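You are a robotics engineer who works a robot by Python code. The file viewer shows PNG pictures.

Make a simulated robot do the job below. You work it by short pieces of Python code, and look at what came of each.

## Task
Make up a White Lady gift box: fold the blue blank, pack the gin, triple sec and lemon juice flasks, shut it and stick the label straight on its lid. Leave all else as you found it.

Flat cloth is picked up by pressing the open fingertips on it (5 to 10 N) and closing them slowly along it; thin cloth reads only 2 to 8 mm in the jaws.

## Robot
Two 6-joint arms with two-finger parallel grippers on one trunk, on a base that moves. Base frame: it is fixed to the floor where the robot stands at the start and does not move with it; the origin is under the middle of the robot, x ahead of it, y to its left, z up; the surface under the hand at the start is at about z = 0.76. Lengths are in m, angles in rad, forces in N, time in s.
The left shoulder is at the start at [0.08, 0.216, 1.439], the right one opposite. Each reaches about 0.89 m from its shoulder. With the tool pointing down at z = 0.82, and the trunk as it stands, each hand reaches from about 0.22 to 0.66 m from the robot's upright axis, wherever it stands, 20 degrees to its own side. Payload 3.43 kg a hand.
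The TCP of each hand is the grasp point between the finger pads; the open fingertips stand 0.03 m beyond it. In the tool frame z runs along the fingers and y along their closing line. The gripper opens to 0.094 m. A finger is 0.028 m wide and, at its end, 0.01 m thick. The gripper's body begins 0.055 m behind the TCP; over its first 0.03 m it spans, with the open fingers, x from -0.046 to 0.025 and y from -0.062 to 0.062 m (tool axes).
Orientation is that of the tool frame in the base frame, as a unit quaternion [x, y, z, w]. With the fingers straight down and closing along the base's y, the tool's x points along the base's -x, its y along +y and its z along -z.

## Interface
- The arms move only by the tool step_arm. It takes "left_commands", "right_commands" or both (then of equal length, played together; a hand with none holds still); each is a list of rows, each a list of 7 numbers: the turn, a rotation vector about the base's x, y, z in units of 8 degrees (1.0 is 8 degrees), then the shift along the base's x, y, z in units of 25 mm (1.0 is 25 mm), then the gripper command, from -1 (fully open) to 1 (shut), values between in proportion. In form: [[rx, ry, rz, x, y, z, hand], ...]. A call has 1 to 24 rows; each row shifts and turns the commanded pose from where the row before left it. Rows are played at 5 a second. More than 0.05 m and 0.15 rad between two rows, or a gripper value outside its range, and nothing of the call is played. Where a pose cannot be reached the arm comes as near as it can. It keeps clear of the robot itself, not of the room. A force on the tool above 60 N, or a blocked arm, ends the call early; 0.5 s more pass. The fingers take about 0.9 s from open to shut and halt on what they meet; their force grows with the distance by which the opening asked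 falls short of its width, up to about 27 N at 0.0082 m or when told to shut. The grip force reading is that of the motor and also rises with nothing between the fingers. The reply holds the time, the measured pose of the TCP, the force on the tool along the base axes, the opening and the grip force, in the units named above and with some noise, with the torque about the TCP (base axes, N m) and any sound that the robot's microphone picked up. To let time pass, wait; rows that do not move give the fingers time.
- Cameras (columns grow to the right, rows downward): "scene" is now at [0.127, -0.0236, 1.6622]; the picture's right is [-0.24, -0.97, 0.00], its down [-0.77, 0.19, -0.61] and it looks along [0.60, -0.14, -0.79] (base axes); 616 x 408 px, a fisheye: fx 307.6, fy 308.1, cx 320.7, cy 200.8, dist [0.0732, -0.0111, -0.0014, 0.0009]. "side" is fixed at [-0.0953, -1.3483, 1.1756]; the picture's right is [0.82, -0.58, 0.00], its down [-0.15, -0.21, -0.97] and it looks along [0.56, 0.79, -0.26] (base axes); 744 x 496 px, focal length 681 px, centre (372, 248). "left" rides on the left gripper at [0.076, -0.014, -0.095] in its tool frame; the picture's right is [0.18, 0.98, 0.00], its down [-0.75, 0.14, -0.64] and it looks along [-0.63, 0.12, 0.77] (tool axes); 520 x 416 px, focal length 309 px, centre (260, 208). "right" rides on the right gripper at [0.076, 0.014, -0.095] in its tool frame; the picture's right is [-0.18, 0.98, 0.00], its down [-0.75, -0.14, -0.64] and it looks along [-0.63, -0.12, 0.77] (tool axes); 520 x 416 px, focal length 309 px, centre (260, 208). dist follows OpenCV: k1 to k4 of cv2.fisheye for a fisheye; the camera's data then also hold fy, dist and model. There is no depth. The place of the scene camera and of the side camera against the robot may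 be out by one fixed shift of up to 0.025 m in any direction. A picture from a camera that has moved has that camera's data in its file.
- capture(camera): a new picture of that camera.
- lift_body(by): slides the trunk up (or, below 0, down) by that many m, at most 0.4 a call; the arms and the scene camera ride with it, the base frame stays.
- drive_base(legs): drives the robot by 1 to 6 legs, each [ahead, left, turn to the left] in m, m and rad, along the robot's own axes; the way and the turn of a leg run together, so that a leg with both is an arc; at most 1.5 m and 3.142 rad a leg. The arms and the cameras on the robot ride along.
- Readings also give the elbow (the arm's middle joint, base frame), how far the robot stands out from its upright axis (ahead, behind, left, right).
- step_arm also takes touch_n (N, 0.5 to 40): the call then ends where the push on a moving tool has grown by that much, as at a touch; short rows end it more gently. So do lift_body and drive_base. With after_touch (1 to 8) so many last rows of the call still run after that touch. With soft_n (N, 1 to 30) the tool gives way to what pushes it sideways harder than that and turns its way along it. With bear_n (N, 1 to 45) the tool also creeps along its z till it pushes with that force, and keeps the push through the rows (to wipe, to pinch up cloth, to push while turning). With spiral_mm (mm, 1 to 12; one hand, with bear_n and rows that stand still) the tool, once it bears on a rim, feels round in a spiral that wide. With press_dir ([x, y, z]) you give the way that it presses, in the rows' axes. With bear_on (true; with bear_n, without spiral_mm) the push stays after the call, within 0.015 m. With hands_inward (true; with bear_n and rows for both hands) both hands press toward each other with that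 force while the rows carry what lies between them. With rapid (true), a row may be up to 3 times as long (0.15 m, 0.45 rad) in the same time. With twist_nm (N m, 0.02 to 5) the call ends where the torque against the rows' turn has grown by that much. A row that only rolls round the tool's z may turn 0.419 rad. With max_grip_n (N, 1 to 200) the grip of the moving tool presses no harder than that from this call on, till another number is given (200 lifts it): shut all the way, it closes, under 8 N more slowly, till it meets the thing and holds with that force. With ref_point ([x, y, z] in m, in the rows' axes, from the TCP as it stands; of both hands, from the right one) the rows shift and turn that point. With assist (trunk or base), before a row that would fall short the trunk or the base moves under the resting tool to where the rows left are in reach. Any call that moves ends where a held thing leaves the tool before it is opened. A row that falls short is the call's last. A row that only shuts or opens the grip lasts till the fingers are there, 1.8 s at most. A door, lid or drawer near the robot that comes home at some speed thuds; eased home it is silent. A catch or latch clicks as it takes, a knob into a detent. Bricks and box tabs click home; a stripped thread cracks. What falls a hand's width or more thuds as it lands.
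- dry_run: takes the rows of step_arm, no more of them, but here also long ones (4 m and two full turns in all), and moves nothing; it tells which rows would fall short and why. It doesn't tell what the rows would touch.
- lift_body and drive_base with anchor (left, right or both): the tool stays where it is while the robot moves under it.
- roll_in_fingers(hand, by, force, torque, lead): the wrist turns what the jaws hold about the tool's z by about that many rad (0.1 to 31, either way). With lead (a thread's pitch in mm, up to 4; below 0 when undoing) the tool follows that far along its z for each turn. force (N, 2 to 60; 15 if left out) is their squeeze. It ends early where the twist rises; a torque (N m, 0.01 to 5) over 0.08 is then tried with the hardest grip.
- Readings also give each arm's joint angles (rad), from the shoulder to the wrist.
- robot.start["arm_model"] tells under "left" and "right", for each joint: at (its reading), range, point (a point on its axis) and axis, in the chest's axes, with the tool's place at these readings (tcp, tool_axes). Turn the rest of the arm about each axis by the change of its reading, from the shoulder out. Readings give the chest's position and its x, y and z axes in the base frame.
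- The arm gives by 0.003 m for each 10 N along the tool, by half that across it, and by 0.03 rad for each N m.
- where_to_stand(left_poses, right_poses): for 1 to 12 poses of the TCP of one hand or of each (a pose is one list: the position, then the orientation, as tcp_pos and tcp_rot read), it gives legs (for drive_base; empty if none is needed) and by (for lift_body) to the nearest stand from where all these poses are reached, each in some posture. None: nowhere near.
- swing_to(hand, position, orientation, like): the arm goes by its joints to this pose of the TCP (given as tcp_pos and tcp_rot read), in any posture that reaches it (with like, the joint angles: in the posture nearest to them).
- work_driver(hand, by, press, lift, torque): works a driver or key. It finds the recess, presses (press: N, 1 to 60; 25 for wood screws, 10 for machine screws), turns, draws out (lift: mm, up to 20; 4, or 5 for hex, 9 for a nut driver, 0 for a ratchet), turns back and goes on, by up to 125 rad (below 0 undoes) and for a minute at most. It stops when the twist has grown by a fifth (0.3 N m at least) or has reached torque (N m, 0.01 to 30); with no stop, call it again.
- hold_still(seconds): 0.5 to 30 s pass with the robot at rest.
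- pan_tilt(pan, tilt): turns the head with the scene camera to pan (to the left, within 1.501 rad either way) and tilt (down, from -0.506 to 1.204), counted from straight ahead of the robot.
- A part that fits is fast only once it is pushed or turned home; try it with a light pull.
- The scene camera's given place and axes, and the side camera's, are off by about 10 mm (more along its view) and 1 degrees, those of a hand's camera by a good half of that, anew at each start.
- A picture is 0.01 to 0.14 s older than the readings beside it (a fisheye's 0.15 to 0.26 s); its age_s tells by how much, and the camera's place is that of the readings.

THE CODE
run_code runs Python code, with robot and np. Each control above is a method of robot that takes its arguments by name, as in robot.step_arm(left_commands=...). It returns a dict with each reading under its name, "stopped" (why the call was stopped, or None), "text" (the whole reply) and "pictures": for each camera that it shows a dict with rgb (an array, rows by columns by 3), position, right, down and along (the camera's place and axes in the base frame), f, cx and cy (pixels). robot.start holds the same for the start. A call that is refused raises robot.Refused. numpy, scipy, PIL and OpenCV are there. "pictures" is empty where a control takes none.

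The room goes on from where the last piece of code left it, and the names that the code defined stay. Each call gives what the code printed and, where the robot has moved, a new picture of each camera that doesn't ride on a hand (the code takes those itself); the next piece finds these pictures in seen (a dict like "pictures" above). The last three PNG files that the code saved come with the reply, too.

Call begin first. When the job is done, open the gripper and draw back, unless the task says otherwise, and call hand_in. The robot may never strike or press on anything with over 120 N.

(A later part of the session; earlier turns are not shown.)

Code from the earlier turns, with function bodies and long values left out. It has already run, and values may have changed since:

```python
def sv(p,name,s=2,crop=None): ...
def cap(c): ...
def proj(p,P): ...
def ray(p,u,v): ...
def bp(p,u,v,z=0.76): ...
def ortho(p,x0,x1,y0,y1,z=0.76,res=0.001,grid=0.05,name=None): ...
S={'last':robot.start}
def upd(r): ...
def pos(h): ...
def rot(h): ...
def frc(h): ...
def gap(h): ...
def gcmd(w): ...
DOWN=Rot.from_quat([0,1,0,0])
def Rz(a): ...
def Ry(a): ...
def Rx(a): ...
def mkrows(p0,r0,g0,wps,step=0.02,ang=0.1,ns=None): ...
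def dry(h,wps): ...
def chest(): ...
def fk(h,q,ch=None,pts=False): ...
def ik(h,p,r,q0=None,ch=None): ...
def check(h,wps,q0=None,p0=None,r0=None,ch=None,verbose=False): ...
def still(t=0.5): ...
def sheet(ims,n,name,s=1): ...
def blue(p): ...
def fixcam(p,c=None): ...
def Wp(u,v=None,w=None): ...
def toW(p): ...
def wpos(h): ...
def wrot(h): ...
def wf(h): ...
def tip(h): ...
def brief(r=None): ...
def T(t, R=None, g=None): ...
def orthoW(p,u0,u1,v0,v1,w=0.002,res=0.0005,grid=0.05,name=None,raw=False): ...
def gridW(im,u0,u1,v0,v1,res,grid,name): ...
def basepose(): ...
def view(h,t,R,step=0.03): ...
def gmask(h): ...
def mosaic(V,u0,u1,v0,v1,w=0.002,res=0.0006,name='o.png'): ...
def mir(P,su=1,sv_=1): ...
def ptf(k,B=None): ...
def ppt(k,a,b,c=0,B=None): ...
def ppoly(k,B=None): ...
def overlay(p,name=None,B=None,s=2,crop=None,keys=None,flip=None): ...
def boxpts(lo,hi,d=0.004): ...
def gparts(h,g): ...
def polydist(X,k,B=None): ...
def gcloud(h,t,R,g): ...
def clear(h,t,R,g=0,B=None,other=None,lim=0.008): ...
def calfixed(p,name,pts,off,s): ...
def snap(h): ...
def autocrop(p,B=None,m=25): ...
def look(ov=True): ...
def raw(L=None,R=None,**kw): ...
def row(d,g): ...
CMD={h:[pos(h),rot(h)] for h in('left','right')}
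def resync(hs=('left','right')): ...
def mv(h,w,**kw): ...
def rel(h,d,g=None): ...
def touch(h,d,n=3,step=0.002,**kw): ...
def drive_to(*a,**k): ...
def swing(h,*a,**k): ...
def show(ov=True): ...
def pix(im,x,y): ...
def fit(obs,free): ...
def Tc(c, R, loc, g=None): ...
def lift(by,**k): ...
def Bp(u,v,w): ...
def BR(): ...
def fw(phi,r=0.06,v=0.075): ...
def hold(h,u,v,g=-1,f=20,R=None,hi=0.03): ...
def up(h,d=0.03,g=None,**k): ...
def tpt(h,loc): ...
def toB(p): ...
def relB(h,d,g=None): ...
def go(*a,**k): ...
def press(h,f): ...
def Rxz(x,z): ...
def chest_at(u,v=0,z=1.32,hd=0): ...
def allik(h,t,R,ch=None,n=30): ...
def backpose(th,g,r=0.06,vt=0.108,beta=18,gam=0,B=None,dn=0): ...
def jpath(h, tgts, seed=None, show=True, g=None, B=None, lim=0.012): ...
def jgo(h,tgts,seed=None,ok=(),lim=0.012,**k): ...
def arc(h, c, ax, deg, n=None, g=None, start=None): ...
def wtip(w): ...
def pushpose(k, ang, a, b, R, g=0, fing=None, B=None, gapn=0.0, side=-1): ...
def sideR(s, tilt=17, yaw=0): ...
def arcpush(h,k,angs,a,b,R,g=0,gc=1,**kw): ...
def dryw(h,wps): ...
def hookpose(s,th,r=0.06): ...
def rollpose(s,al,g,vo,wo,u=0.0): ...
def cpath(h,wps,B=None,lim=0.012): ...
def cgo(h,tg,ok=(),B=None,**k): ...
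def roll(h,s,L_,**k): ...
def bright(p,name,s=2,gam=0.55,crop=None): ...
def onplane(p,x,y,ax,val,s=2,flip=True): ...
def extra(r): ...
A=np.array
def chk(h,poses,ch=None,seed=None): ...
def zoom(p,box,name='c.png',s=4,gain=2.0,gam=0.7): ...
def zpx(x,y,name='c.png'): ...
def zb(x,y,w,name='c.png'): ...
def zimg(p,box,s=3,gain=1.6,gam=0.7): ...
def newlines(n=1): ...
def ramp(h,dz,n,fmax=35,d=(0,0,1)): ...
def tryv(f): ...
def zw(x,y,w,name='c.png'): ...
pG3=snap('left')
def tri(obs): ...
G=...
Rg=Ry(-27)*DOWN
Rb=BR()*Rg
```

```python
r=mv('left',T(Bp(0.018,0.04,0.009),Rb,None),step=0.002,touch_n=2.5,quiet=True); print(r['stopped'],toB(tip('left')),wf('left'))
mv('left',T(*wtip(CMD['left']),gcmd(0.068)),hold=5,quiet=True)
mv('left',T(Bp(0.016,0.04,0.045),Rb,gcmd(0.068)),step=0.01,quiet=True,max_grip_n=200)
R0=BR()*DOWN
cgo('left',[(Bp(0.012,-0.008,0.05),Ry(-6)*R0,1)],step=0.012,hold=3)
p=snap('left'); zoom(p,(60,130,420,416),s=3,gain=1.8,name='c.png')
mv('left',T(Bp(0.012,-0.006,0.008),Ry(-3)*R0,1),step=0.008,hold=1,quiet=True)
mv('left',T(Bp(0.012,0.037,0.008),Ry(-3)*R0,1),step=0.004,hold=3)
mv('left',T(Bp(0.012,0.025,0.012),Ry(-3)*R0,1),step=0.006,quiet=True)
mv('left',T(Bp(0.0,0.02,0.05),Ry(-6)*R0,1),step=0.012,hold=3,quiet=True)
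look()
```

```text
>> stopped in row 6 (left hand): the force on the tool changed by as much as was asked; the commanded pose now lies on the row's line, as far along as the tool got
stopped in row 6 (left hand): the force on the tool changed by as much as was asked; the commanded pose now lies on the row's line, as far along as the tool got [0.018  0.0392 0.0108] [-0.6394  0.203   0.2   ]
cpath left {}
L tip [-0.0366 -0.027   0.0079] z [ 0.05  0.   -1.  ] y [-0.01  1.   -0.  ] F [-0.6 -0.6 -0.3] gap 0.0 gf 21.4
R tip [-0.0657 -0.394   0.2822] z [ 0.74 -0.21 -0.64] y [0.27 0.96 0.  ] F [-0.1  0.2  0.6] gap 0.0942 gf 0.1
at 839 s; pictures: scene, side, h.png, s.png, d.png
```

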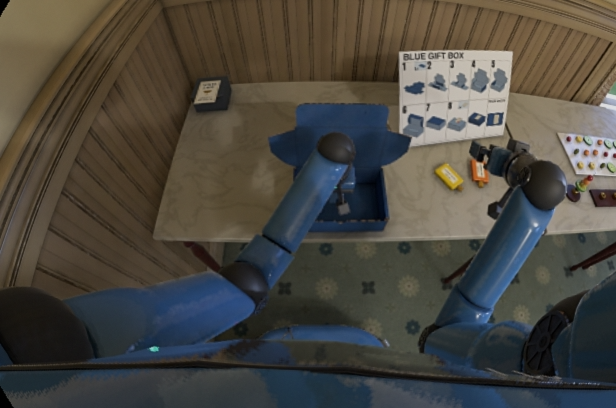

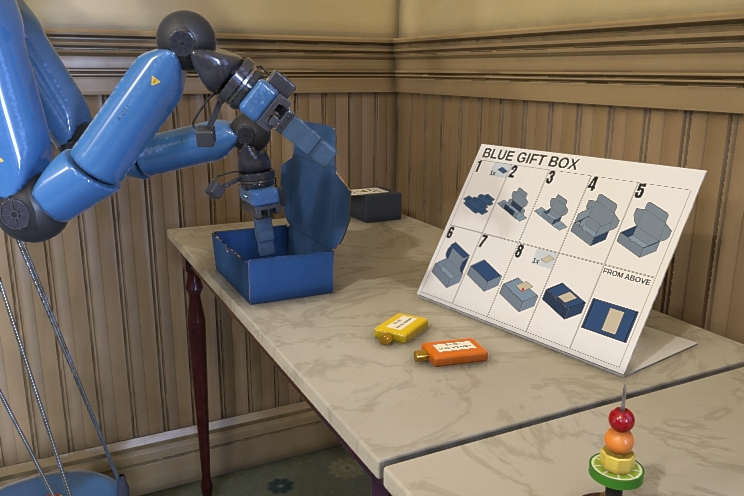

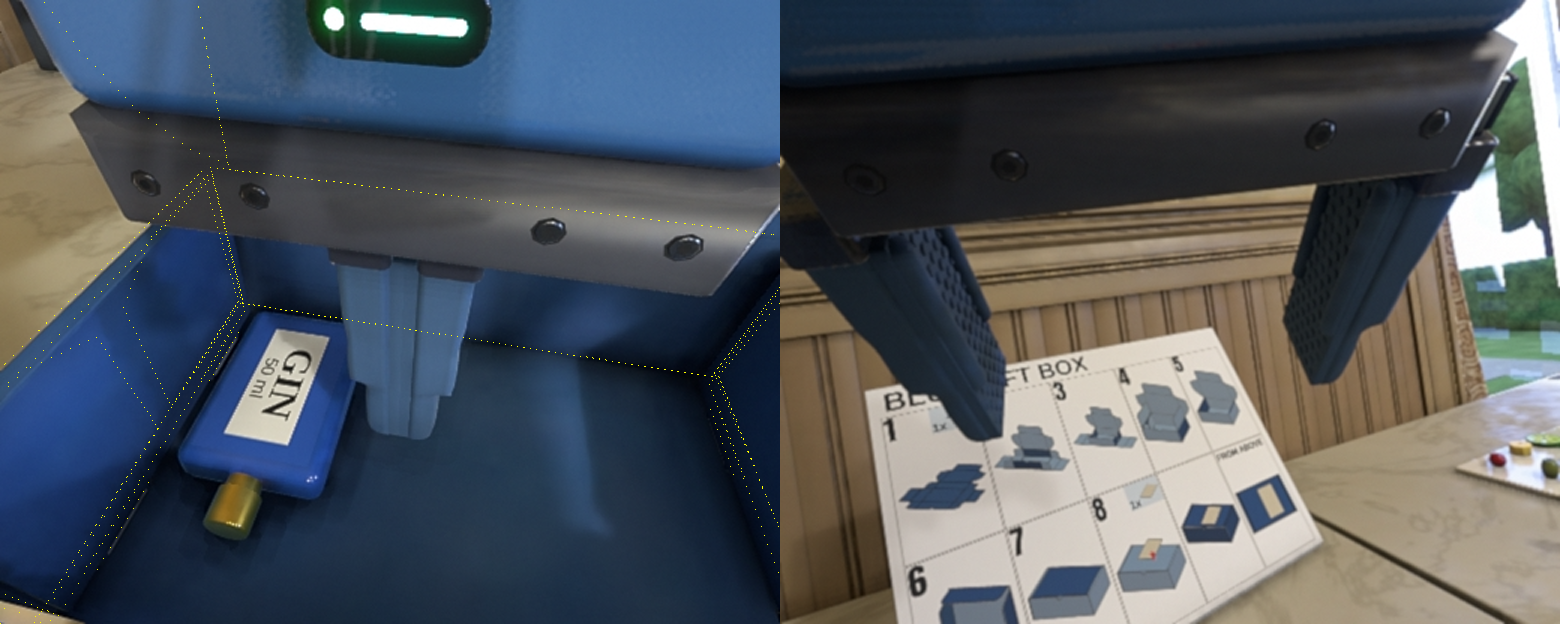

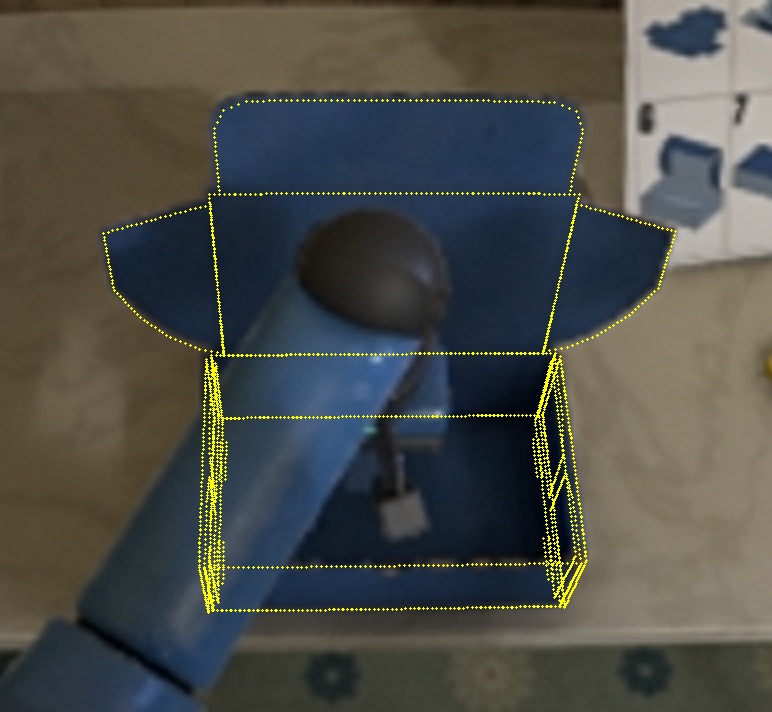

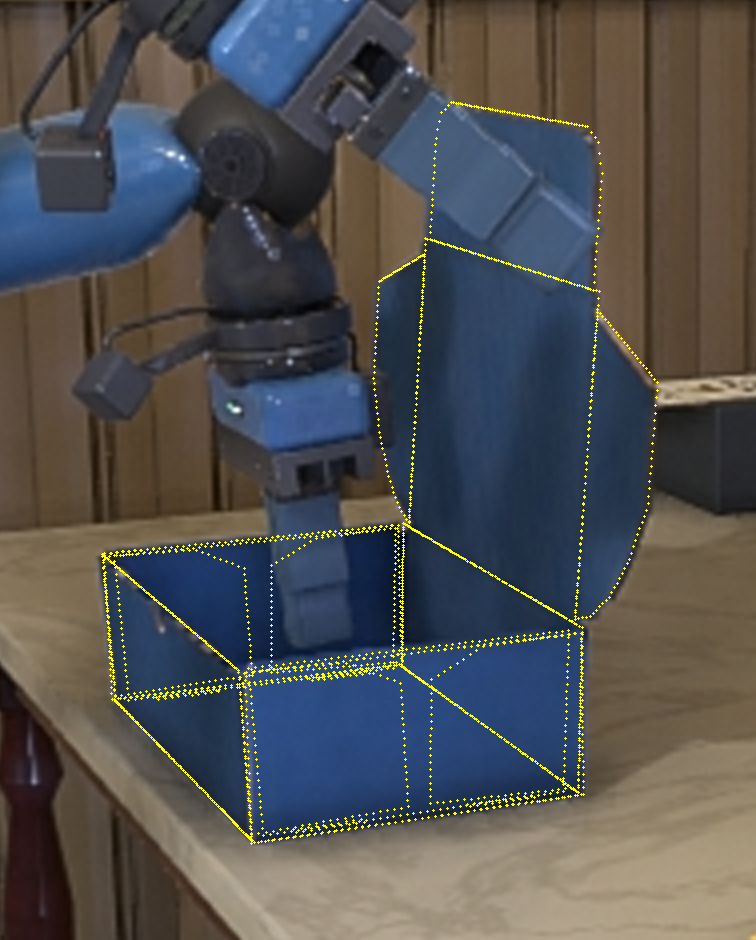

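```python
def hb(x,y,w): return toB(toW(bp(*pix('h',x,y),0.76+w))).round(4)
def hw(x,y,w): return toW(bp(*pix('h',x,y),0.76+w)).round(4)
print([hb(x,y,.023)[:2].tolist() for x,y in [(278,328),(329,336),(290,446),(224,433)]],hb(178,462,.013),hb(257,315,.018))
cgo('left',[(Bp(-0.01,0.03,0.115),Ry(-18)*R0,1),(A([-0.07,0.17,0.15]),Ry(-28)*DOWN,1),(A([-0.07,0.32,0.22]),Rz(10)*Ry(-45)*DOWN,1)],step=0.025)
drive_to(-0.53,-0.13,0)
print(tip('left'),tip('right'))
tg=(A([0.03,-0.46,0.11]),Rz(-15)*Ry(-14)*DOWN); chk('right',[tg])
cgo('right',[(*tg,-1)],step=0.025,hold=3)
pF1=snap('right'); zoom(pF1,(0,130,520,416),s=3,gain=1.1,gam=0.9,name='c.png')
```

```text
[[0.0443, 0.0835], [0.0444, 0.0597], [-0.0103, 0.0581], [-0.0102, 0.0835]] [-0.0198  0.0996  0.013 ] [0.0546 0.0987 0.018 ]
cpath left {}
base [-0.535 -0.128 -0.16 ] None
[-0.0402  0.1938  0.2184] [-0.0354 -0.5192  0.2806]
[ 0.03 -0.46  0.11] [ 0.24  0.28  0.    1.74 -0.   -1.77  0.02] 0.0000 wrist v -0.445
cpath right {}
at 847 s; pictures: scene, side, c.png
```

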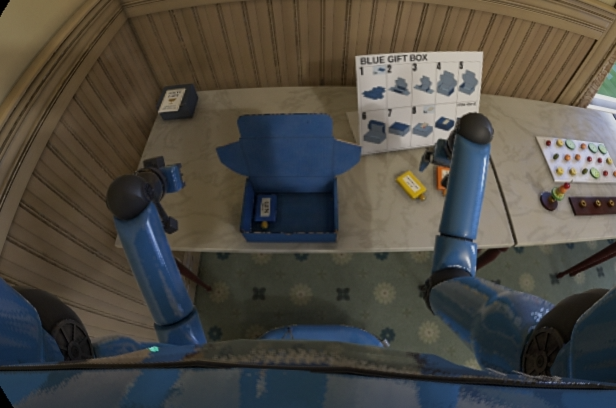

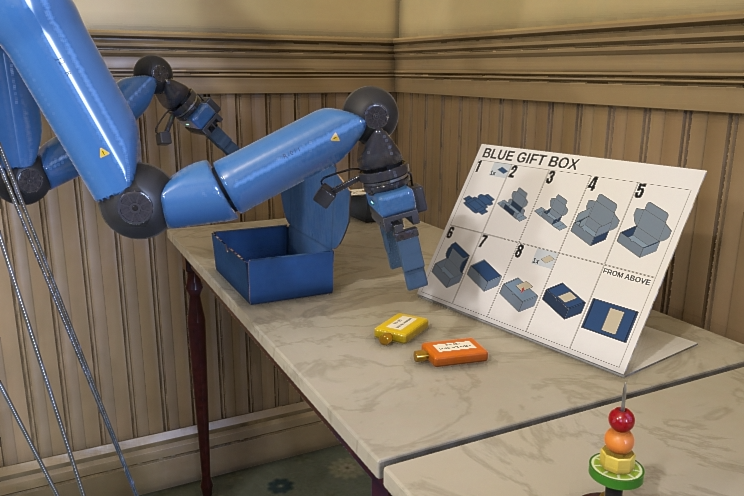

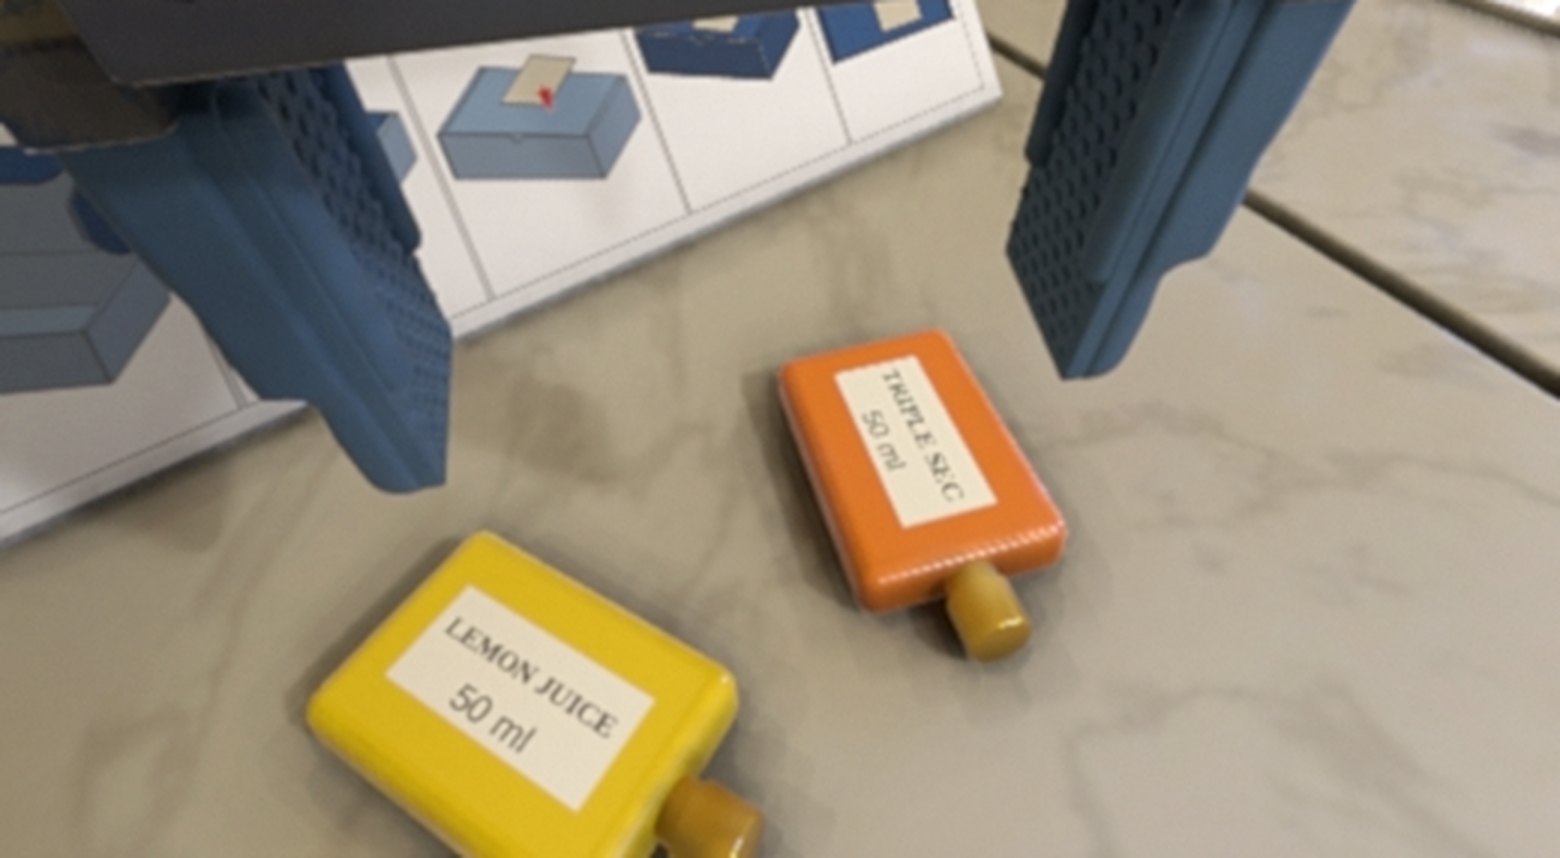

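```python
def flask(px,name='c.png'):
    G=A([zw(x,y,.020,name) for x,y in px]); d=G[0]+G[1]-G[2]-G[3]; print(G[:,:2].tolist(),'size',np.linalg.norm(G[0]-G[1]).round(4),np.linalg.norm(G[1]-G[2]).round(4))
    return G.mean(0),np.degrees(np.arctan2(d[1],d[0]))
TS=flask([(834,374),(915,354),(997,503),(903,529)]); LJ=flask([(385,676),(468,585),(656,701),(576,813)]); print(TS,LJ)
print([zw(x,y,0) for x,y in [(0,545),(455,340),(1000,100)]])
# card's upper corners, from the scene and side views
ps,pd=snap('scene'),snap('side')
for a,b in [((356,55),(482,144)),((484,52),(706,170)),((358,155),(418,293))]: print(tri([(ps,*a),(pd,*b)]))
```

```text
[[0.098, -0.5142], [0.094, -0.5393], [0.0395, -0.5289], [0.0437, -0.5042]] size 0.0254 0.0555
[[0.0632, -0.3847], [0.0774, -0.4052], [0.0312, -0.4359], [0.0177, -0.4149]] size 0.0249 0.0555
(array([ 0.0688, -0.5217,  0.02  ]), np.float64(-10.619655276155179)) (array([ 0.0474, -0.4102,  0.02  ]), np.float64(33.58901687323459))
[array([ 0.1661, -0.2874,  0.    ]), array([ 0.1908, -0.4165,  0.    ]), array([ 0.2368, -0.677 ,  0.    ])]
(array([ 0.3094, -0.238 ,  0.2673]), array([3.9, 3.9]))
(array([ 0.3845, -0.6511,  0.2672]), array([2.1, 2.1]))
(array([ 0.1663, -0.2592,  0.0033]), array([0.7, 0.7]))
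at 847 s; pictures: none, as the robot has not moved
```

```python
def flaskpose(F,w,tilt=8,du=-0.001):
    c,yw=F; R=Rz(yw)*Ry(-tilt)*DOWN; t=A([c[0],c[1],w])+Rz(yw).apply([du,0,0]); return t,R
chk('right',[flaskpose(TS,0.06),flaskpose(TS,0.005)])
cgo('right',[(*flaskpose(TS,0.055),gcmd(0.076))],step=0.018,hold=1)
mv('right',T(*flaskpose(TS,0.026),gcmd(0.076)),step=0.008,hold=3,quiet=True)
zoom(snap('right'),(100,130,420,416),s=3,gain=1.1,gam=0.9,name='e.png')
```

```text
[ 0.068 -0.521  0.06 ] [ 0.34  0.47  0.    1.31  0.02 -1.64 -0.15] 0.0000 wrist v -0.515
[ 0.068 -0.521  0.005] [ 0.34  0.47  0.    1.14  0.02 -1.47 -0.15] 0.0000 wrist v -0.515
cpath right {}
at 851 s; pictures: scene, side, e.png
```

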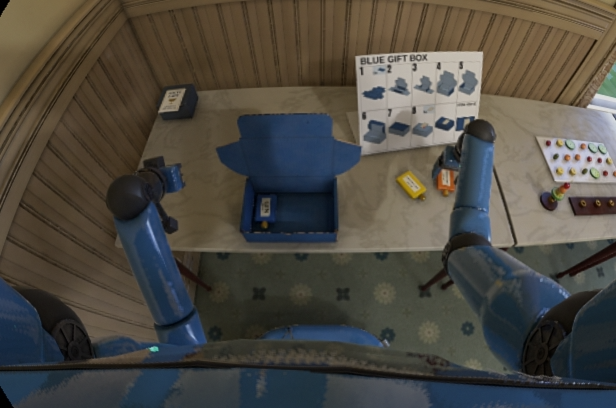

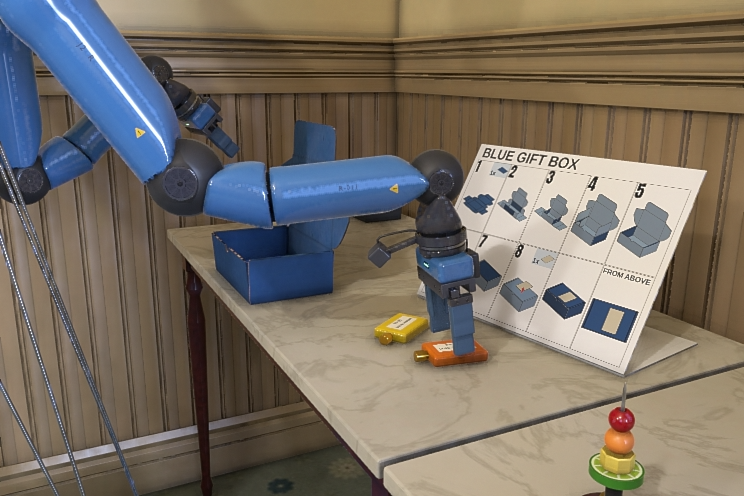

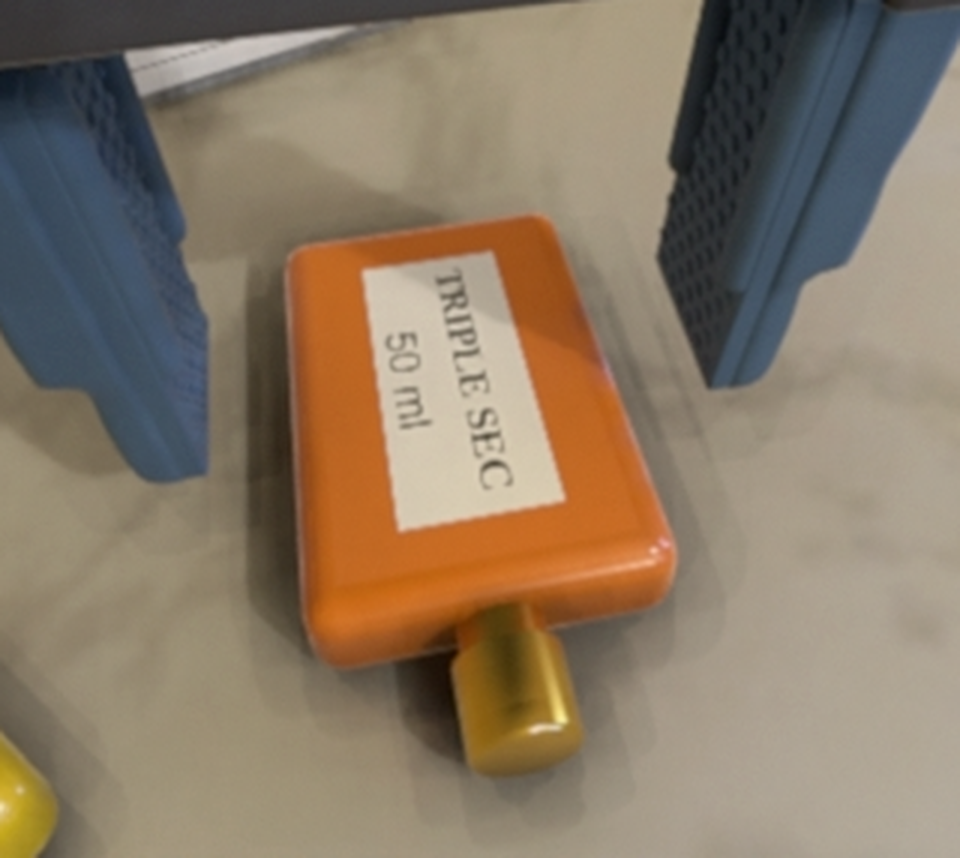

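```python
TS=flask([(362,269),(494,250),(566,501),(397,533)],'e.png'); print(TS)
r=mv('right',T(*flaskpose(TS,0.0045),gcmd(0.076)),step=0.005,hold=1,touch_n=4,quiet=True); print(r['stopped'],tip('right'))
mv('right',T(*wtip(CMD['right']),1),hold=6,max_grip_n=20,quiet=True); print(gap('right'),tip('right'),wf('right'))
wg=tip('right')[2]
mv('right',rel('right',[0,0,0.03]),step=0.008,hold=2,quiet=True); print(gap('right'),wf('right'))
Rb=BR()*Ry(-8)*DOWN; Rc=BR()*Ry(-18)*DOWN
path=[(A([0.03,-0.48,0.09]),Rz(-8)*Ry(-14)*DOWN),(A([-0.05,-0.32,0.115]),Rc),(Bp(0.002,-0.05,0.115),Rc),(Bp(0.011,-0.05,0.06),BR()*Ry(-10)*DOWN),(Bp(0.011,-0.05,0.018),Rb)]
chk('right',path)
cgo('right',[(t,R,None) for t,R in path[:3]],step=0.018,hold=2)
look()
```

```text
[[0.0981, -0.5164], [0.0934, -0.5408], [0.0404, -0.5308], [0.0447, -0.5064]] size 0.0248 0.0539
(array([ 0.0692, -0.5236,  0.02  ]), np.float64(-10.645663344960273))
None [ 0.0684 -0.5248  0.0037]
0.0553 [ 0.0686 -0.5244  0.0036] [-0.364  -0.2598  1.5   ]
0.0553 [-0.1766  0.4784  0.6   ]
[ 0.03 -0.48  0.09] [ 0.29  0.28  0.    1.68  0.04 -1.72 -0.14] 0.0000 wrist v -0.472
[-0.05  -0.32   0.115] [-0.07  0.    0.    2.11 -0.02 -1.8   0.06] 0.0000 wrist v -0.321
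[-0.046 -0.115  0.115] [-0.6   0.19  0.    1.87 -0.18 -1.8   0.53] 0.0000 wrist v -0.116
[-0.037 -0.115  0.06 ] [-0.55  0.25  0.    1.64 -0.09 -1.74  0.52] 0.0000 wrist v -0.115
[-0.037 -0.115  0.018] [-0.54  0.25  0.    1.51 -0.07 -1.64  0.52] 0.0000 wrist v -0.115
cpath right {}
at 864 s; pictures: scene, side, h.png, s.png, d.png
```

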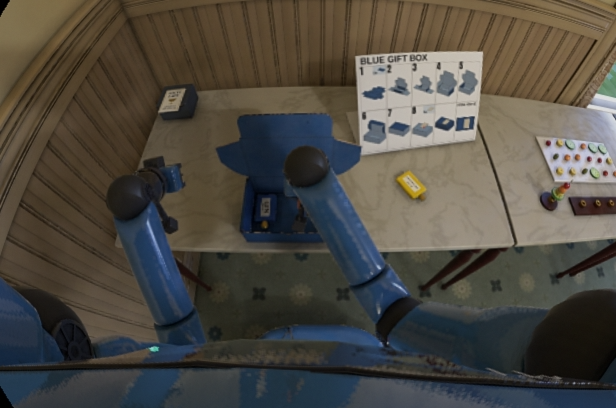

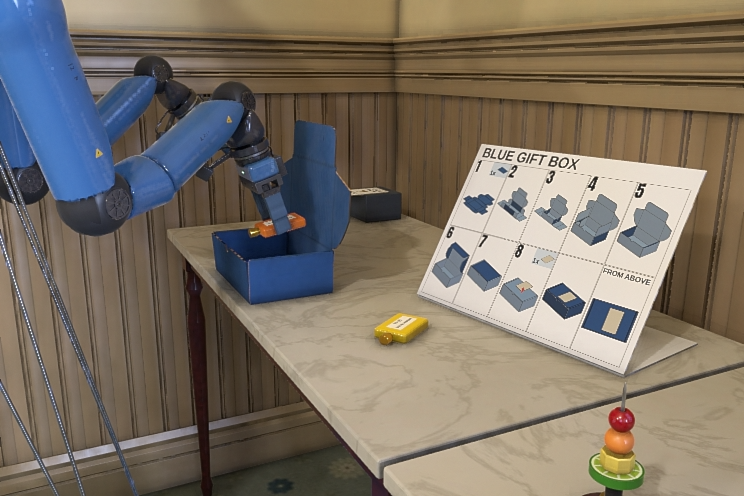

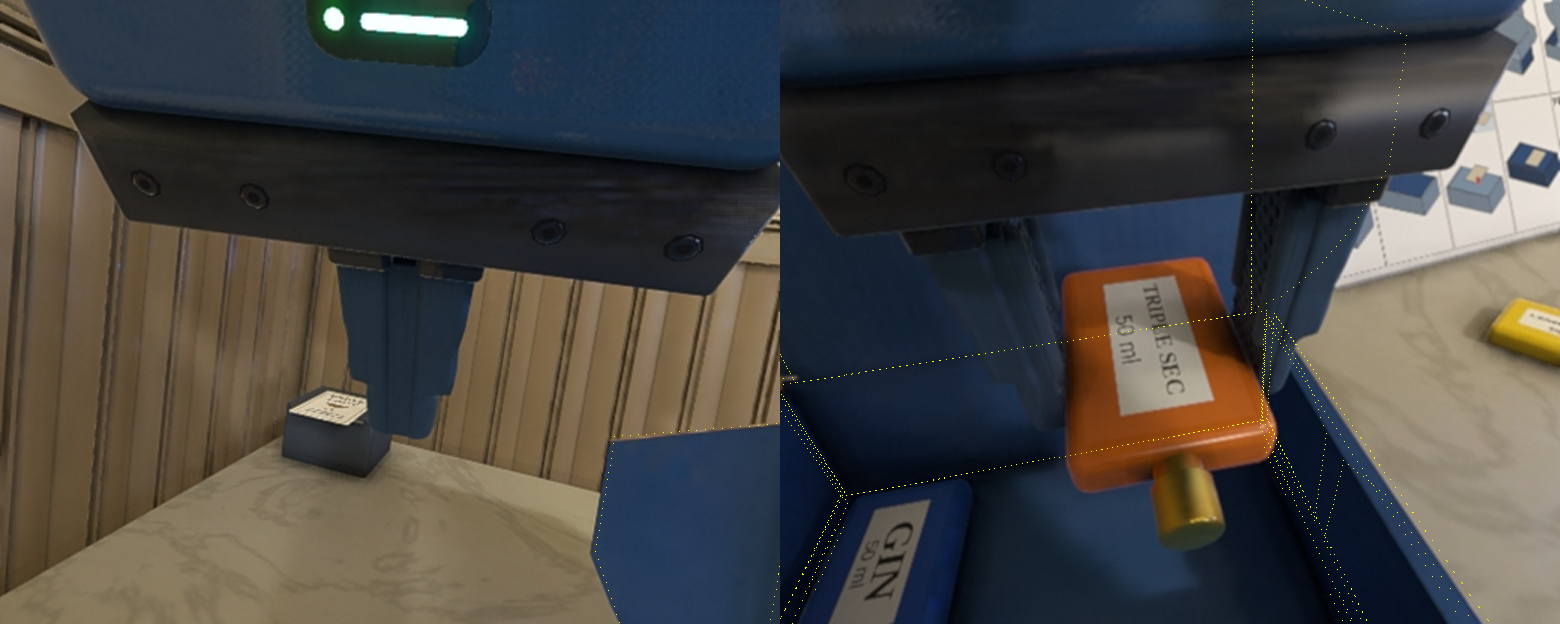

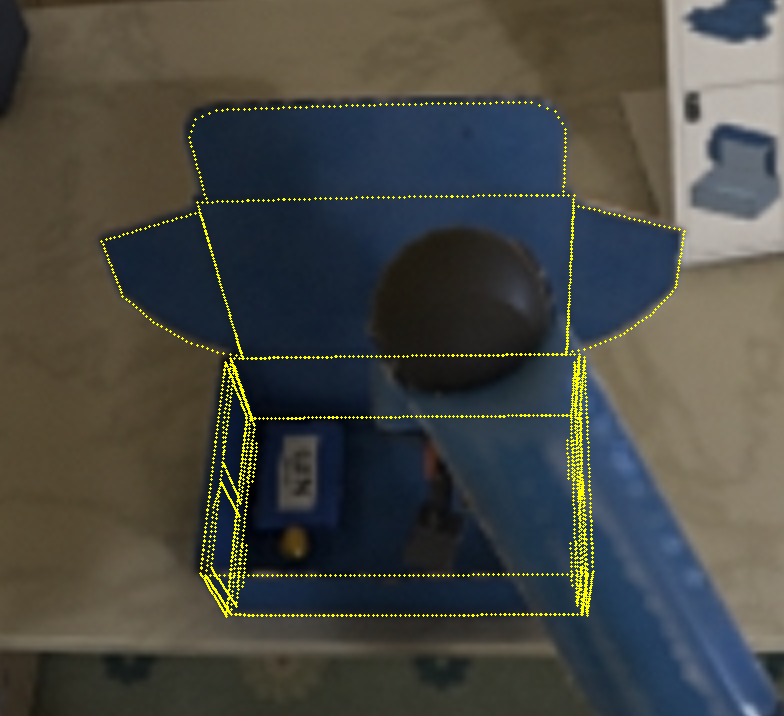

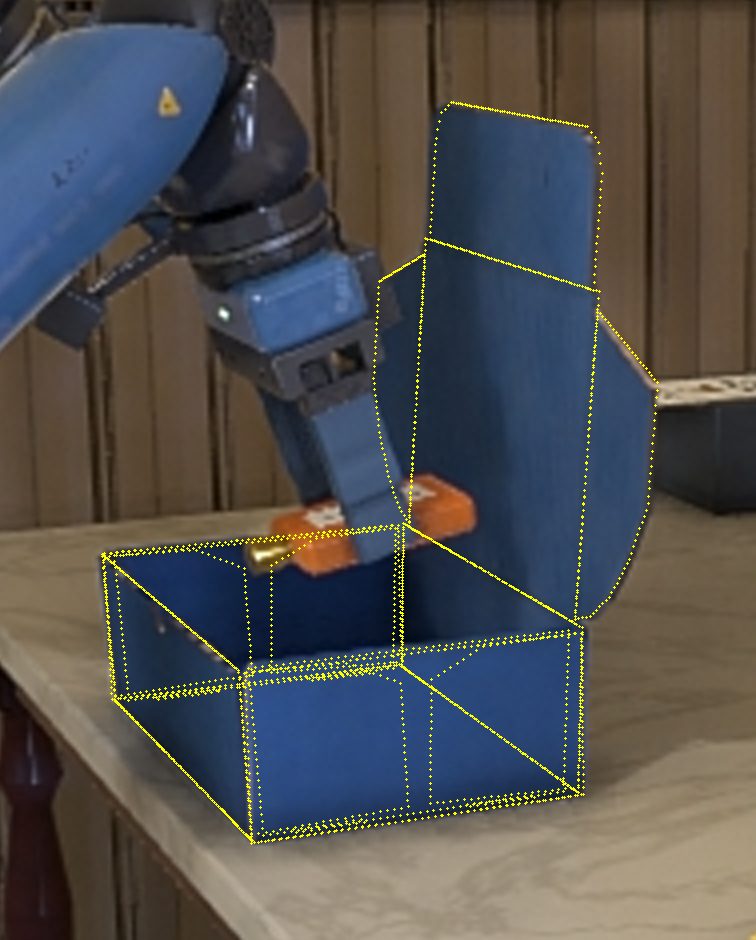

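```python
cgo('right',[(Bp(0.015,-0.05,0.06),BR()*Ry(-10)*DOWN,None),(Bp(0.015,-0.05,0.016),Rb,None)],step=0.01,hold=1)
r=mv('right',T(Bp(0.015,-0.05,0.004),Rb,None),step=0.002,touch_n=2.5,quiet=True); print(toB(tip('right')),wf('right'))
mv('right',T(*wtip(CMD['right']),gcmd(0.066)),hold=5,quiet=True)
mv('right',T(Bp(0.015,-0.05,0.04),Rb,gcmd(0.066)),step=0.01,quiet=True,max_grip_n=200)
Rp=BR()*Ry(-4)*DOWN
cgo('right',[(Bp(0.014,-0.004,0.04),Rp,1)],step=0.012,hold=3)
mv('right',T(Bp(0.014,-0.004,0.008),Rp,1),step=0.008,hold=1,quiet=True)
mv('right',T(Bp(0.014,-0.038,0.008),Rp,1),step=0.004,hold=3,quiet=True)
mv('right',T(Bp(0.014,-0.025,0.012),Rp,1),step=0.006,quiet=True)
mv('right',T(Bp(0.0,0.0,0.07),BR()*Ry(-10)*DOWN,gcmd(0.09)),step=0.012,hold=4,quiet=True)
look()
```

```text
cpath right {}
  >> stopped in row 7 (right hand): the force on the tool changed by as much as was asked; the commanded pose now lies on the row's line, as far along as the tool got
[ 0.0155 -0.0491  0.0076] [ 0.3586 -0.3485  0.2   ]
cpath right {}
at 880 s; pictures: scene, side, h.png, s.png, d.png
```

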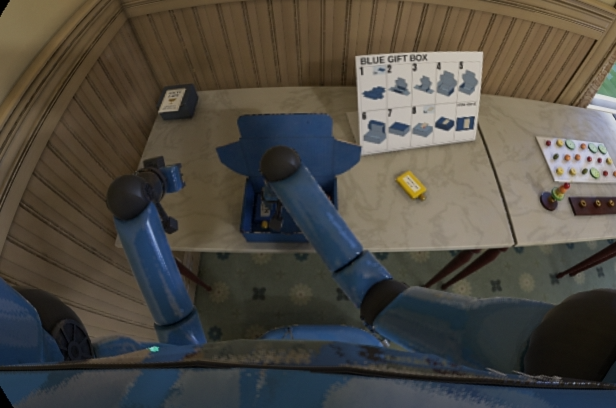

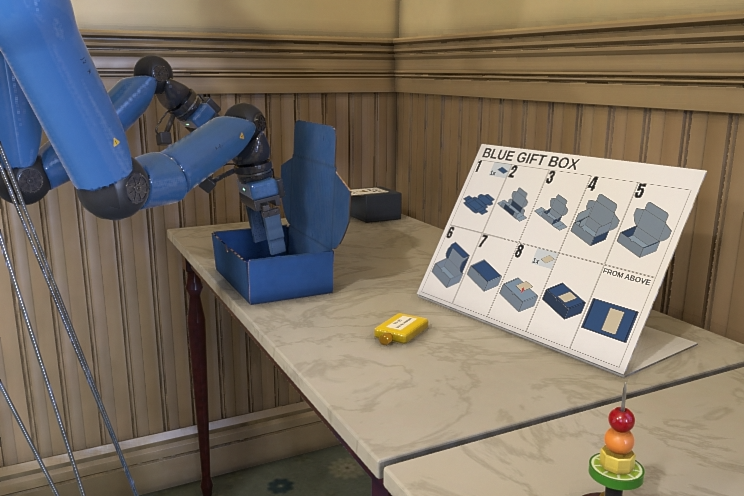

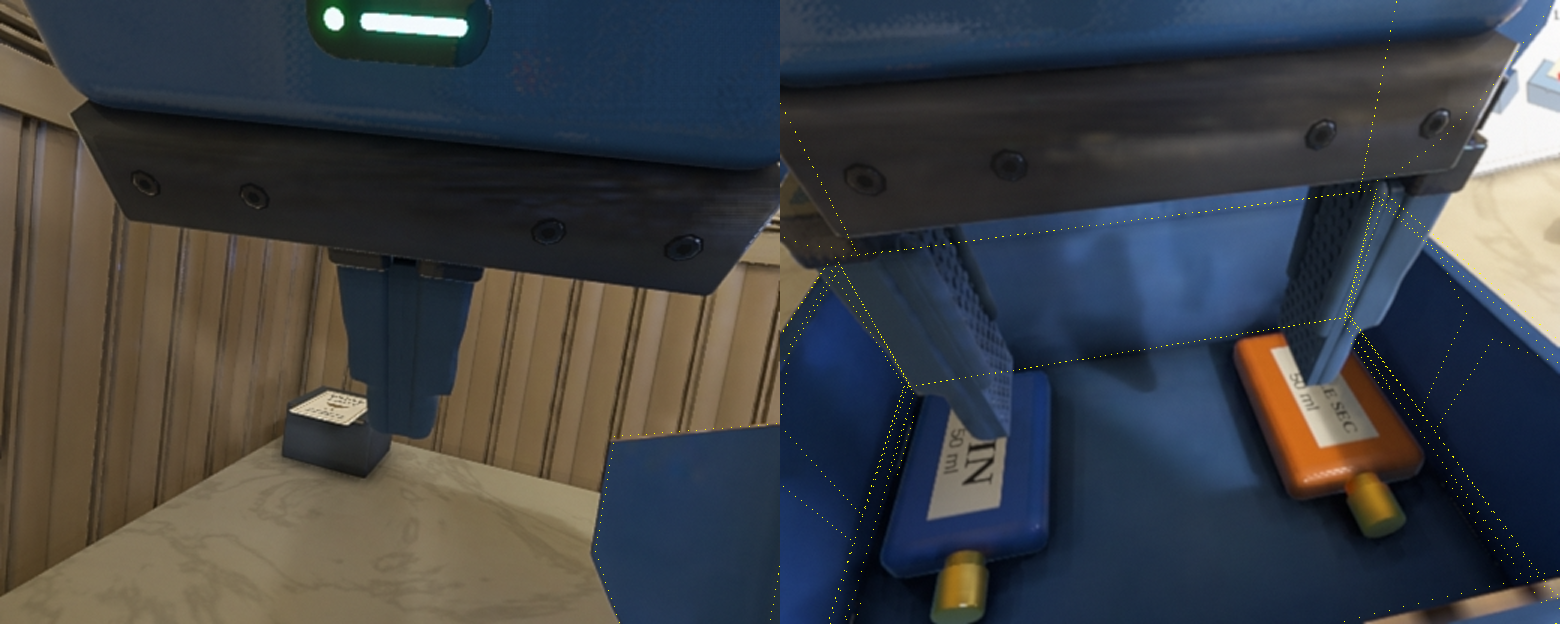

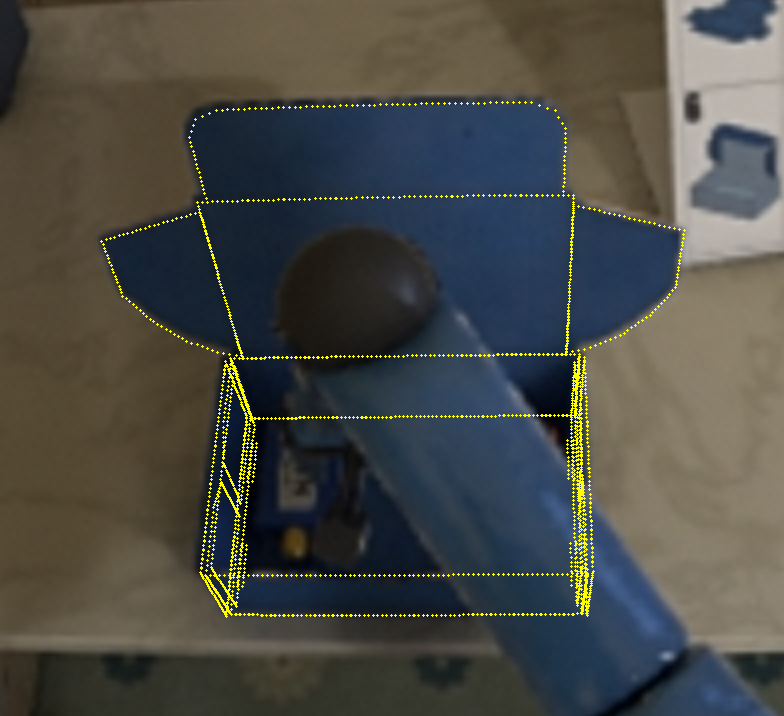

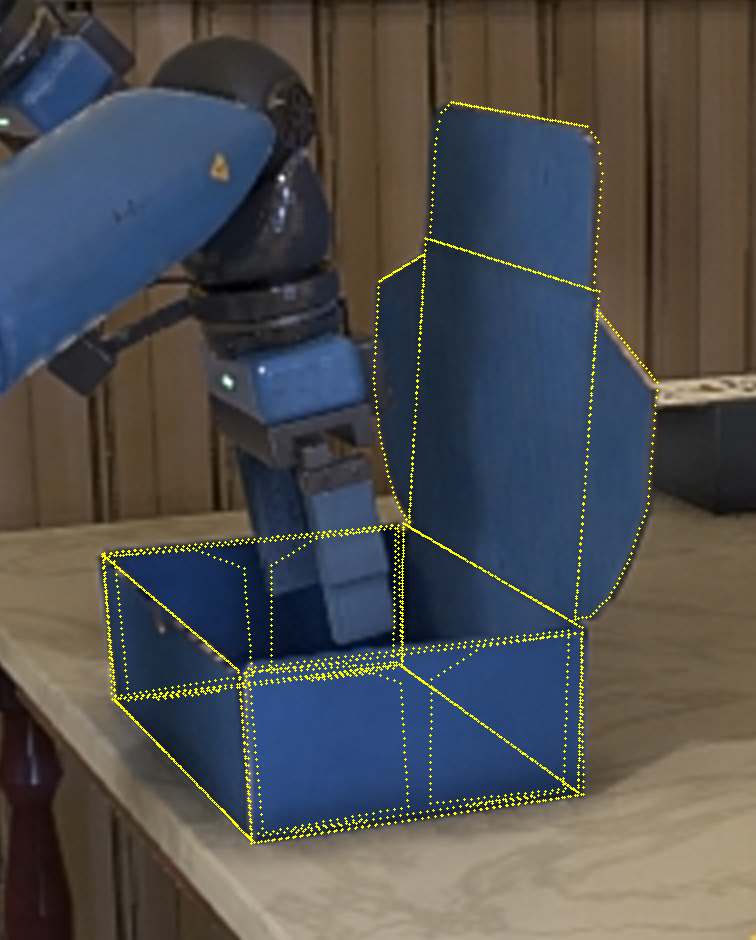

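```python
print('gin',[hb(x,y,w)[:2].tolist() for x,y,w in [(1050,385,.018),(1048,535,.013),(882,560,.013),(926,520,.023),(1000,508,.023)]])
print('ts',[hb(x,y,w)[:2].tolist() for x,y,w in [(1234,350,.015),(1288,488,.010),(1423,455,.015),(1318,449,.023),(1379,436,.023)]])
Rl=flaskpose(LJ,0.06)[1]
path=[(Bp(-0.005,-0.02,0.11),Rc),(A([-0.05,-0.32,0.11]),Rc),(A([0.01,-0.40,0.08]),Rz(20)*Ry(-12)*DOWN),flaskpose(LJ,0.05),flaskpose(LJ,0.026)]
chk('right',path)
cgo('right',[(t,R,gcmd(0.076)) for t,R in path],step=0.018,hold=3)
zoom(snap('right'),(100,130,420,416),s=3,gain=1.1,gam=0.9,name='e.png')
```

```text
gin [[0.047, 0.0443], [-0.0198, 0.0454], [-0.0169, 0.1029], [-0.0108, 0.0857], [-0.0116, 0.0603]]
ts [[0.0529, -0.0453], [-0.0189, -0.0459], [-0.019, -0.1011], [-0.0125, -0.0587], [-0.012, -0.0842]]
[-0.053 -0.085  0.11 ] [-0.67  0.22  0.    1.82 -0.2  -1.78  0.6 ] 0.0000 wrist v -0.086
[-0.05 -0.32  0.11] [-0.07 -0.01  0.    2.1  -0.02 -1.78  0.05] 0.0000 wrist v -0.321
[ 0.01 -0.4   0.08] [ 0.17  0.21  0.    1.74  0.11 -1.77 -0.49] 0.0000 wrist v -0.417
[ 0.047 -0.411  0.05 ] [ 0.18  0.35  0.    1.46  0.1  -1.71 -0.75] 0.0000 wrist v -0.429
[ 0.047 -0.411  0.026] [ 0.18  0.35  0.    1.39  0.1  -1.64 -0.75] 0.0000 wrist v -0.429
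cpath right {}
at 886 s; pictures: scene, side, e.png
```

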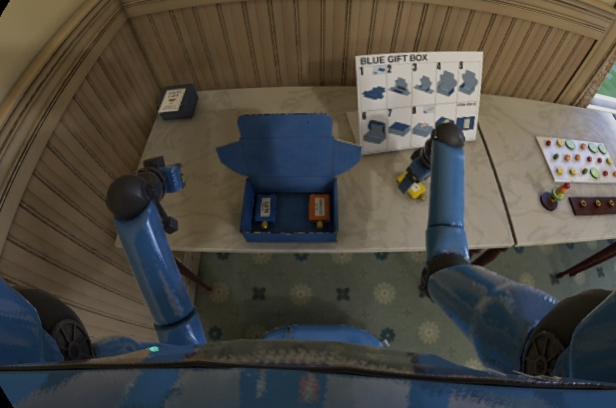

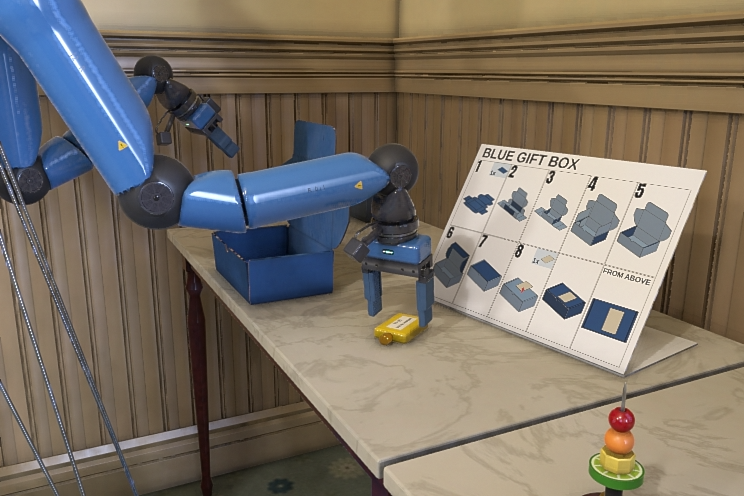

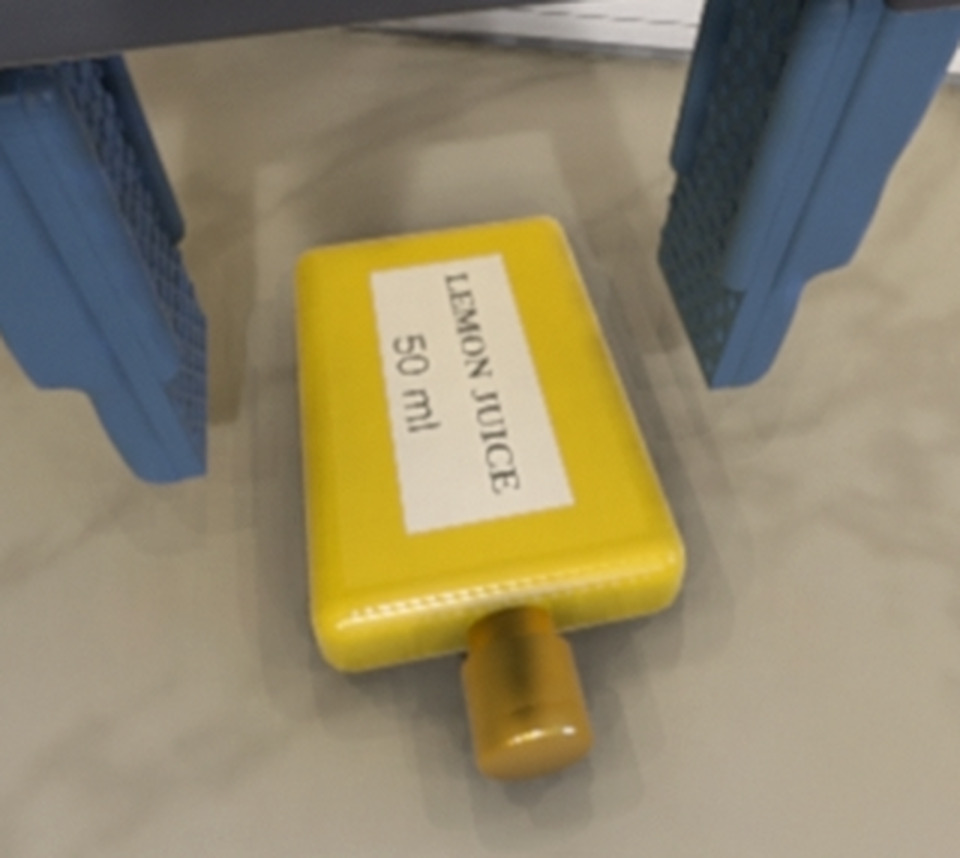

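```python
LJ=flask([(371,272),(501,254),(575,505),(406,536)],'e.png'); print(LJ)
r=mv('right',T(*flaskpose(LJ,0.0045),gcmd(0.076)),step=0.005,hold=1,touch_n=4,quiet=True); print(r['stopped'],tip('right'))
mv('right',T(*wtip(CMD['right']),1),hold=6,max_grip_n=20,quiet=True); print(gap('right'),tip('right'),wf('right'))
mv('right',rel('right',[0,0,0.03]),step=0.008,hold=2,quiet=True); print(gap('right'),wf('right'))
path=[(A([0.0,-0.39,0.09]),Rz(18)*Ry(-14)*DOWN),(A([-0.05,-0.32,0.115]),Rc),(Bp(0.002,-0.0005,0.115),Rc),(Bp(0.015,-0.0005,0.06),BR()*Ry(-10)*DOWN),(Bp(0.015,-0.0005,0.034),Rb)]
cgo('right',[(t,R,None) for t,R in path],step=0.016,hold=3)
look()
```

```text
[[0.0632, -0.3864], [0.0765, -0.4071], [0.0312, -0.4372], [0.0174, -0.4164]] size 0.0246 0.0544
(array([ 0.0471, -0.4118,  0.02  ]), np.float64(33.41341915220051))
None [ 0.0475 -0.4137  0.0028]
0.0554 [ 0.0462 -0.4113  0.0041] [-1.5183 -0.644   1.5   ]
0.0554 [-0.4262  0.1353 -0.8   ]
cpath right {}
at 900 s; pictures: scene, side, h.png, s.png, d.png
```

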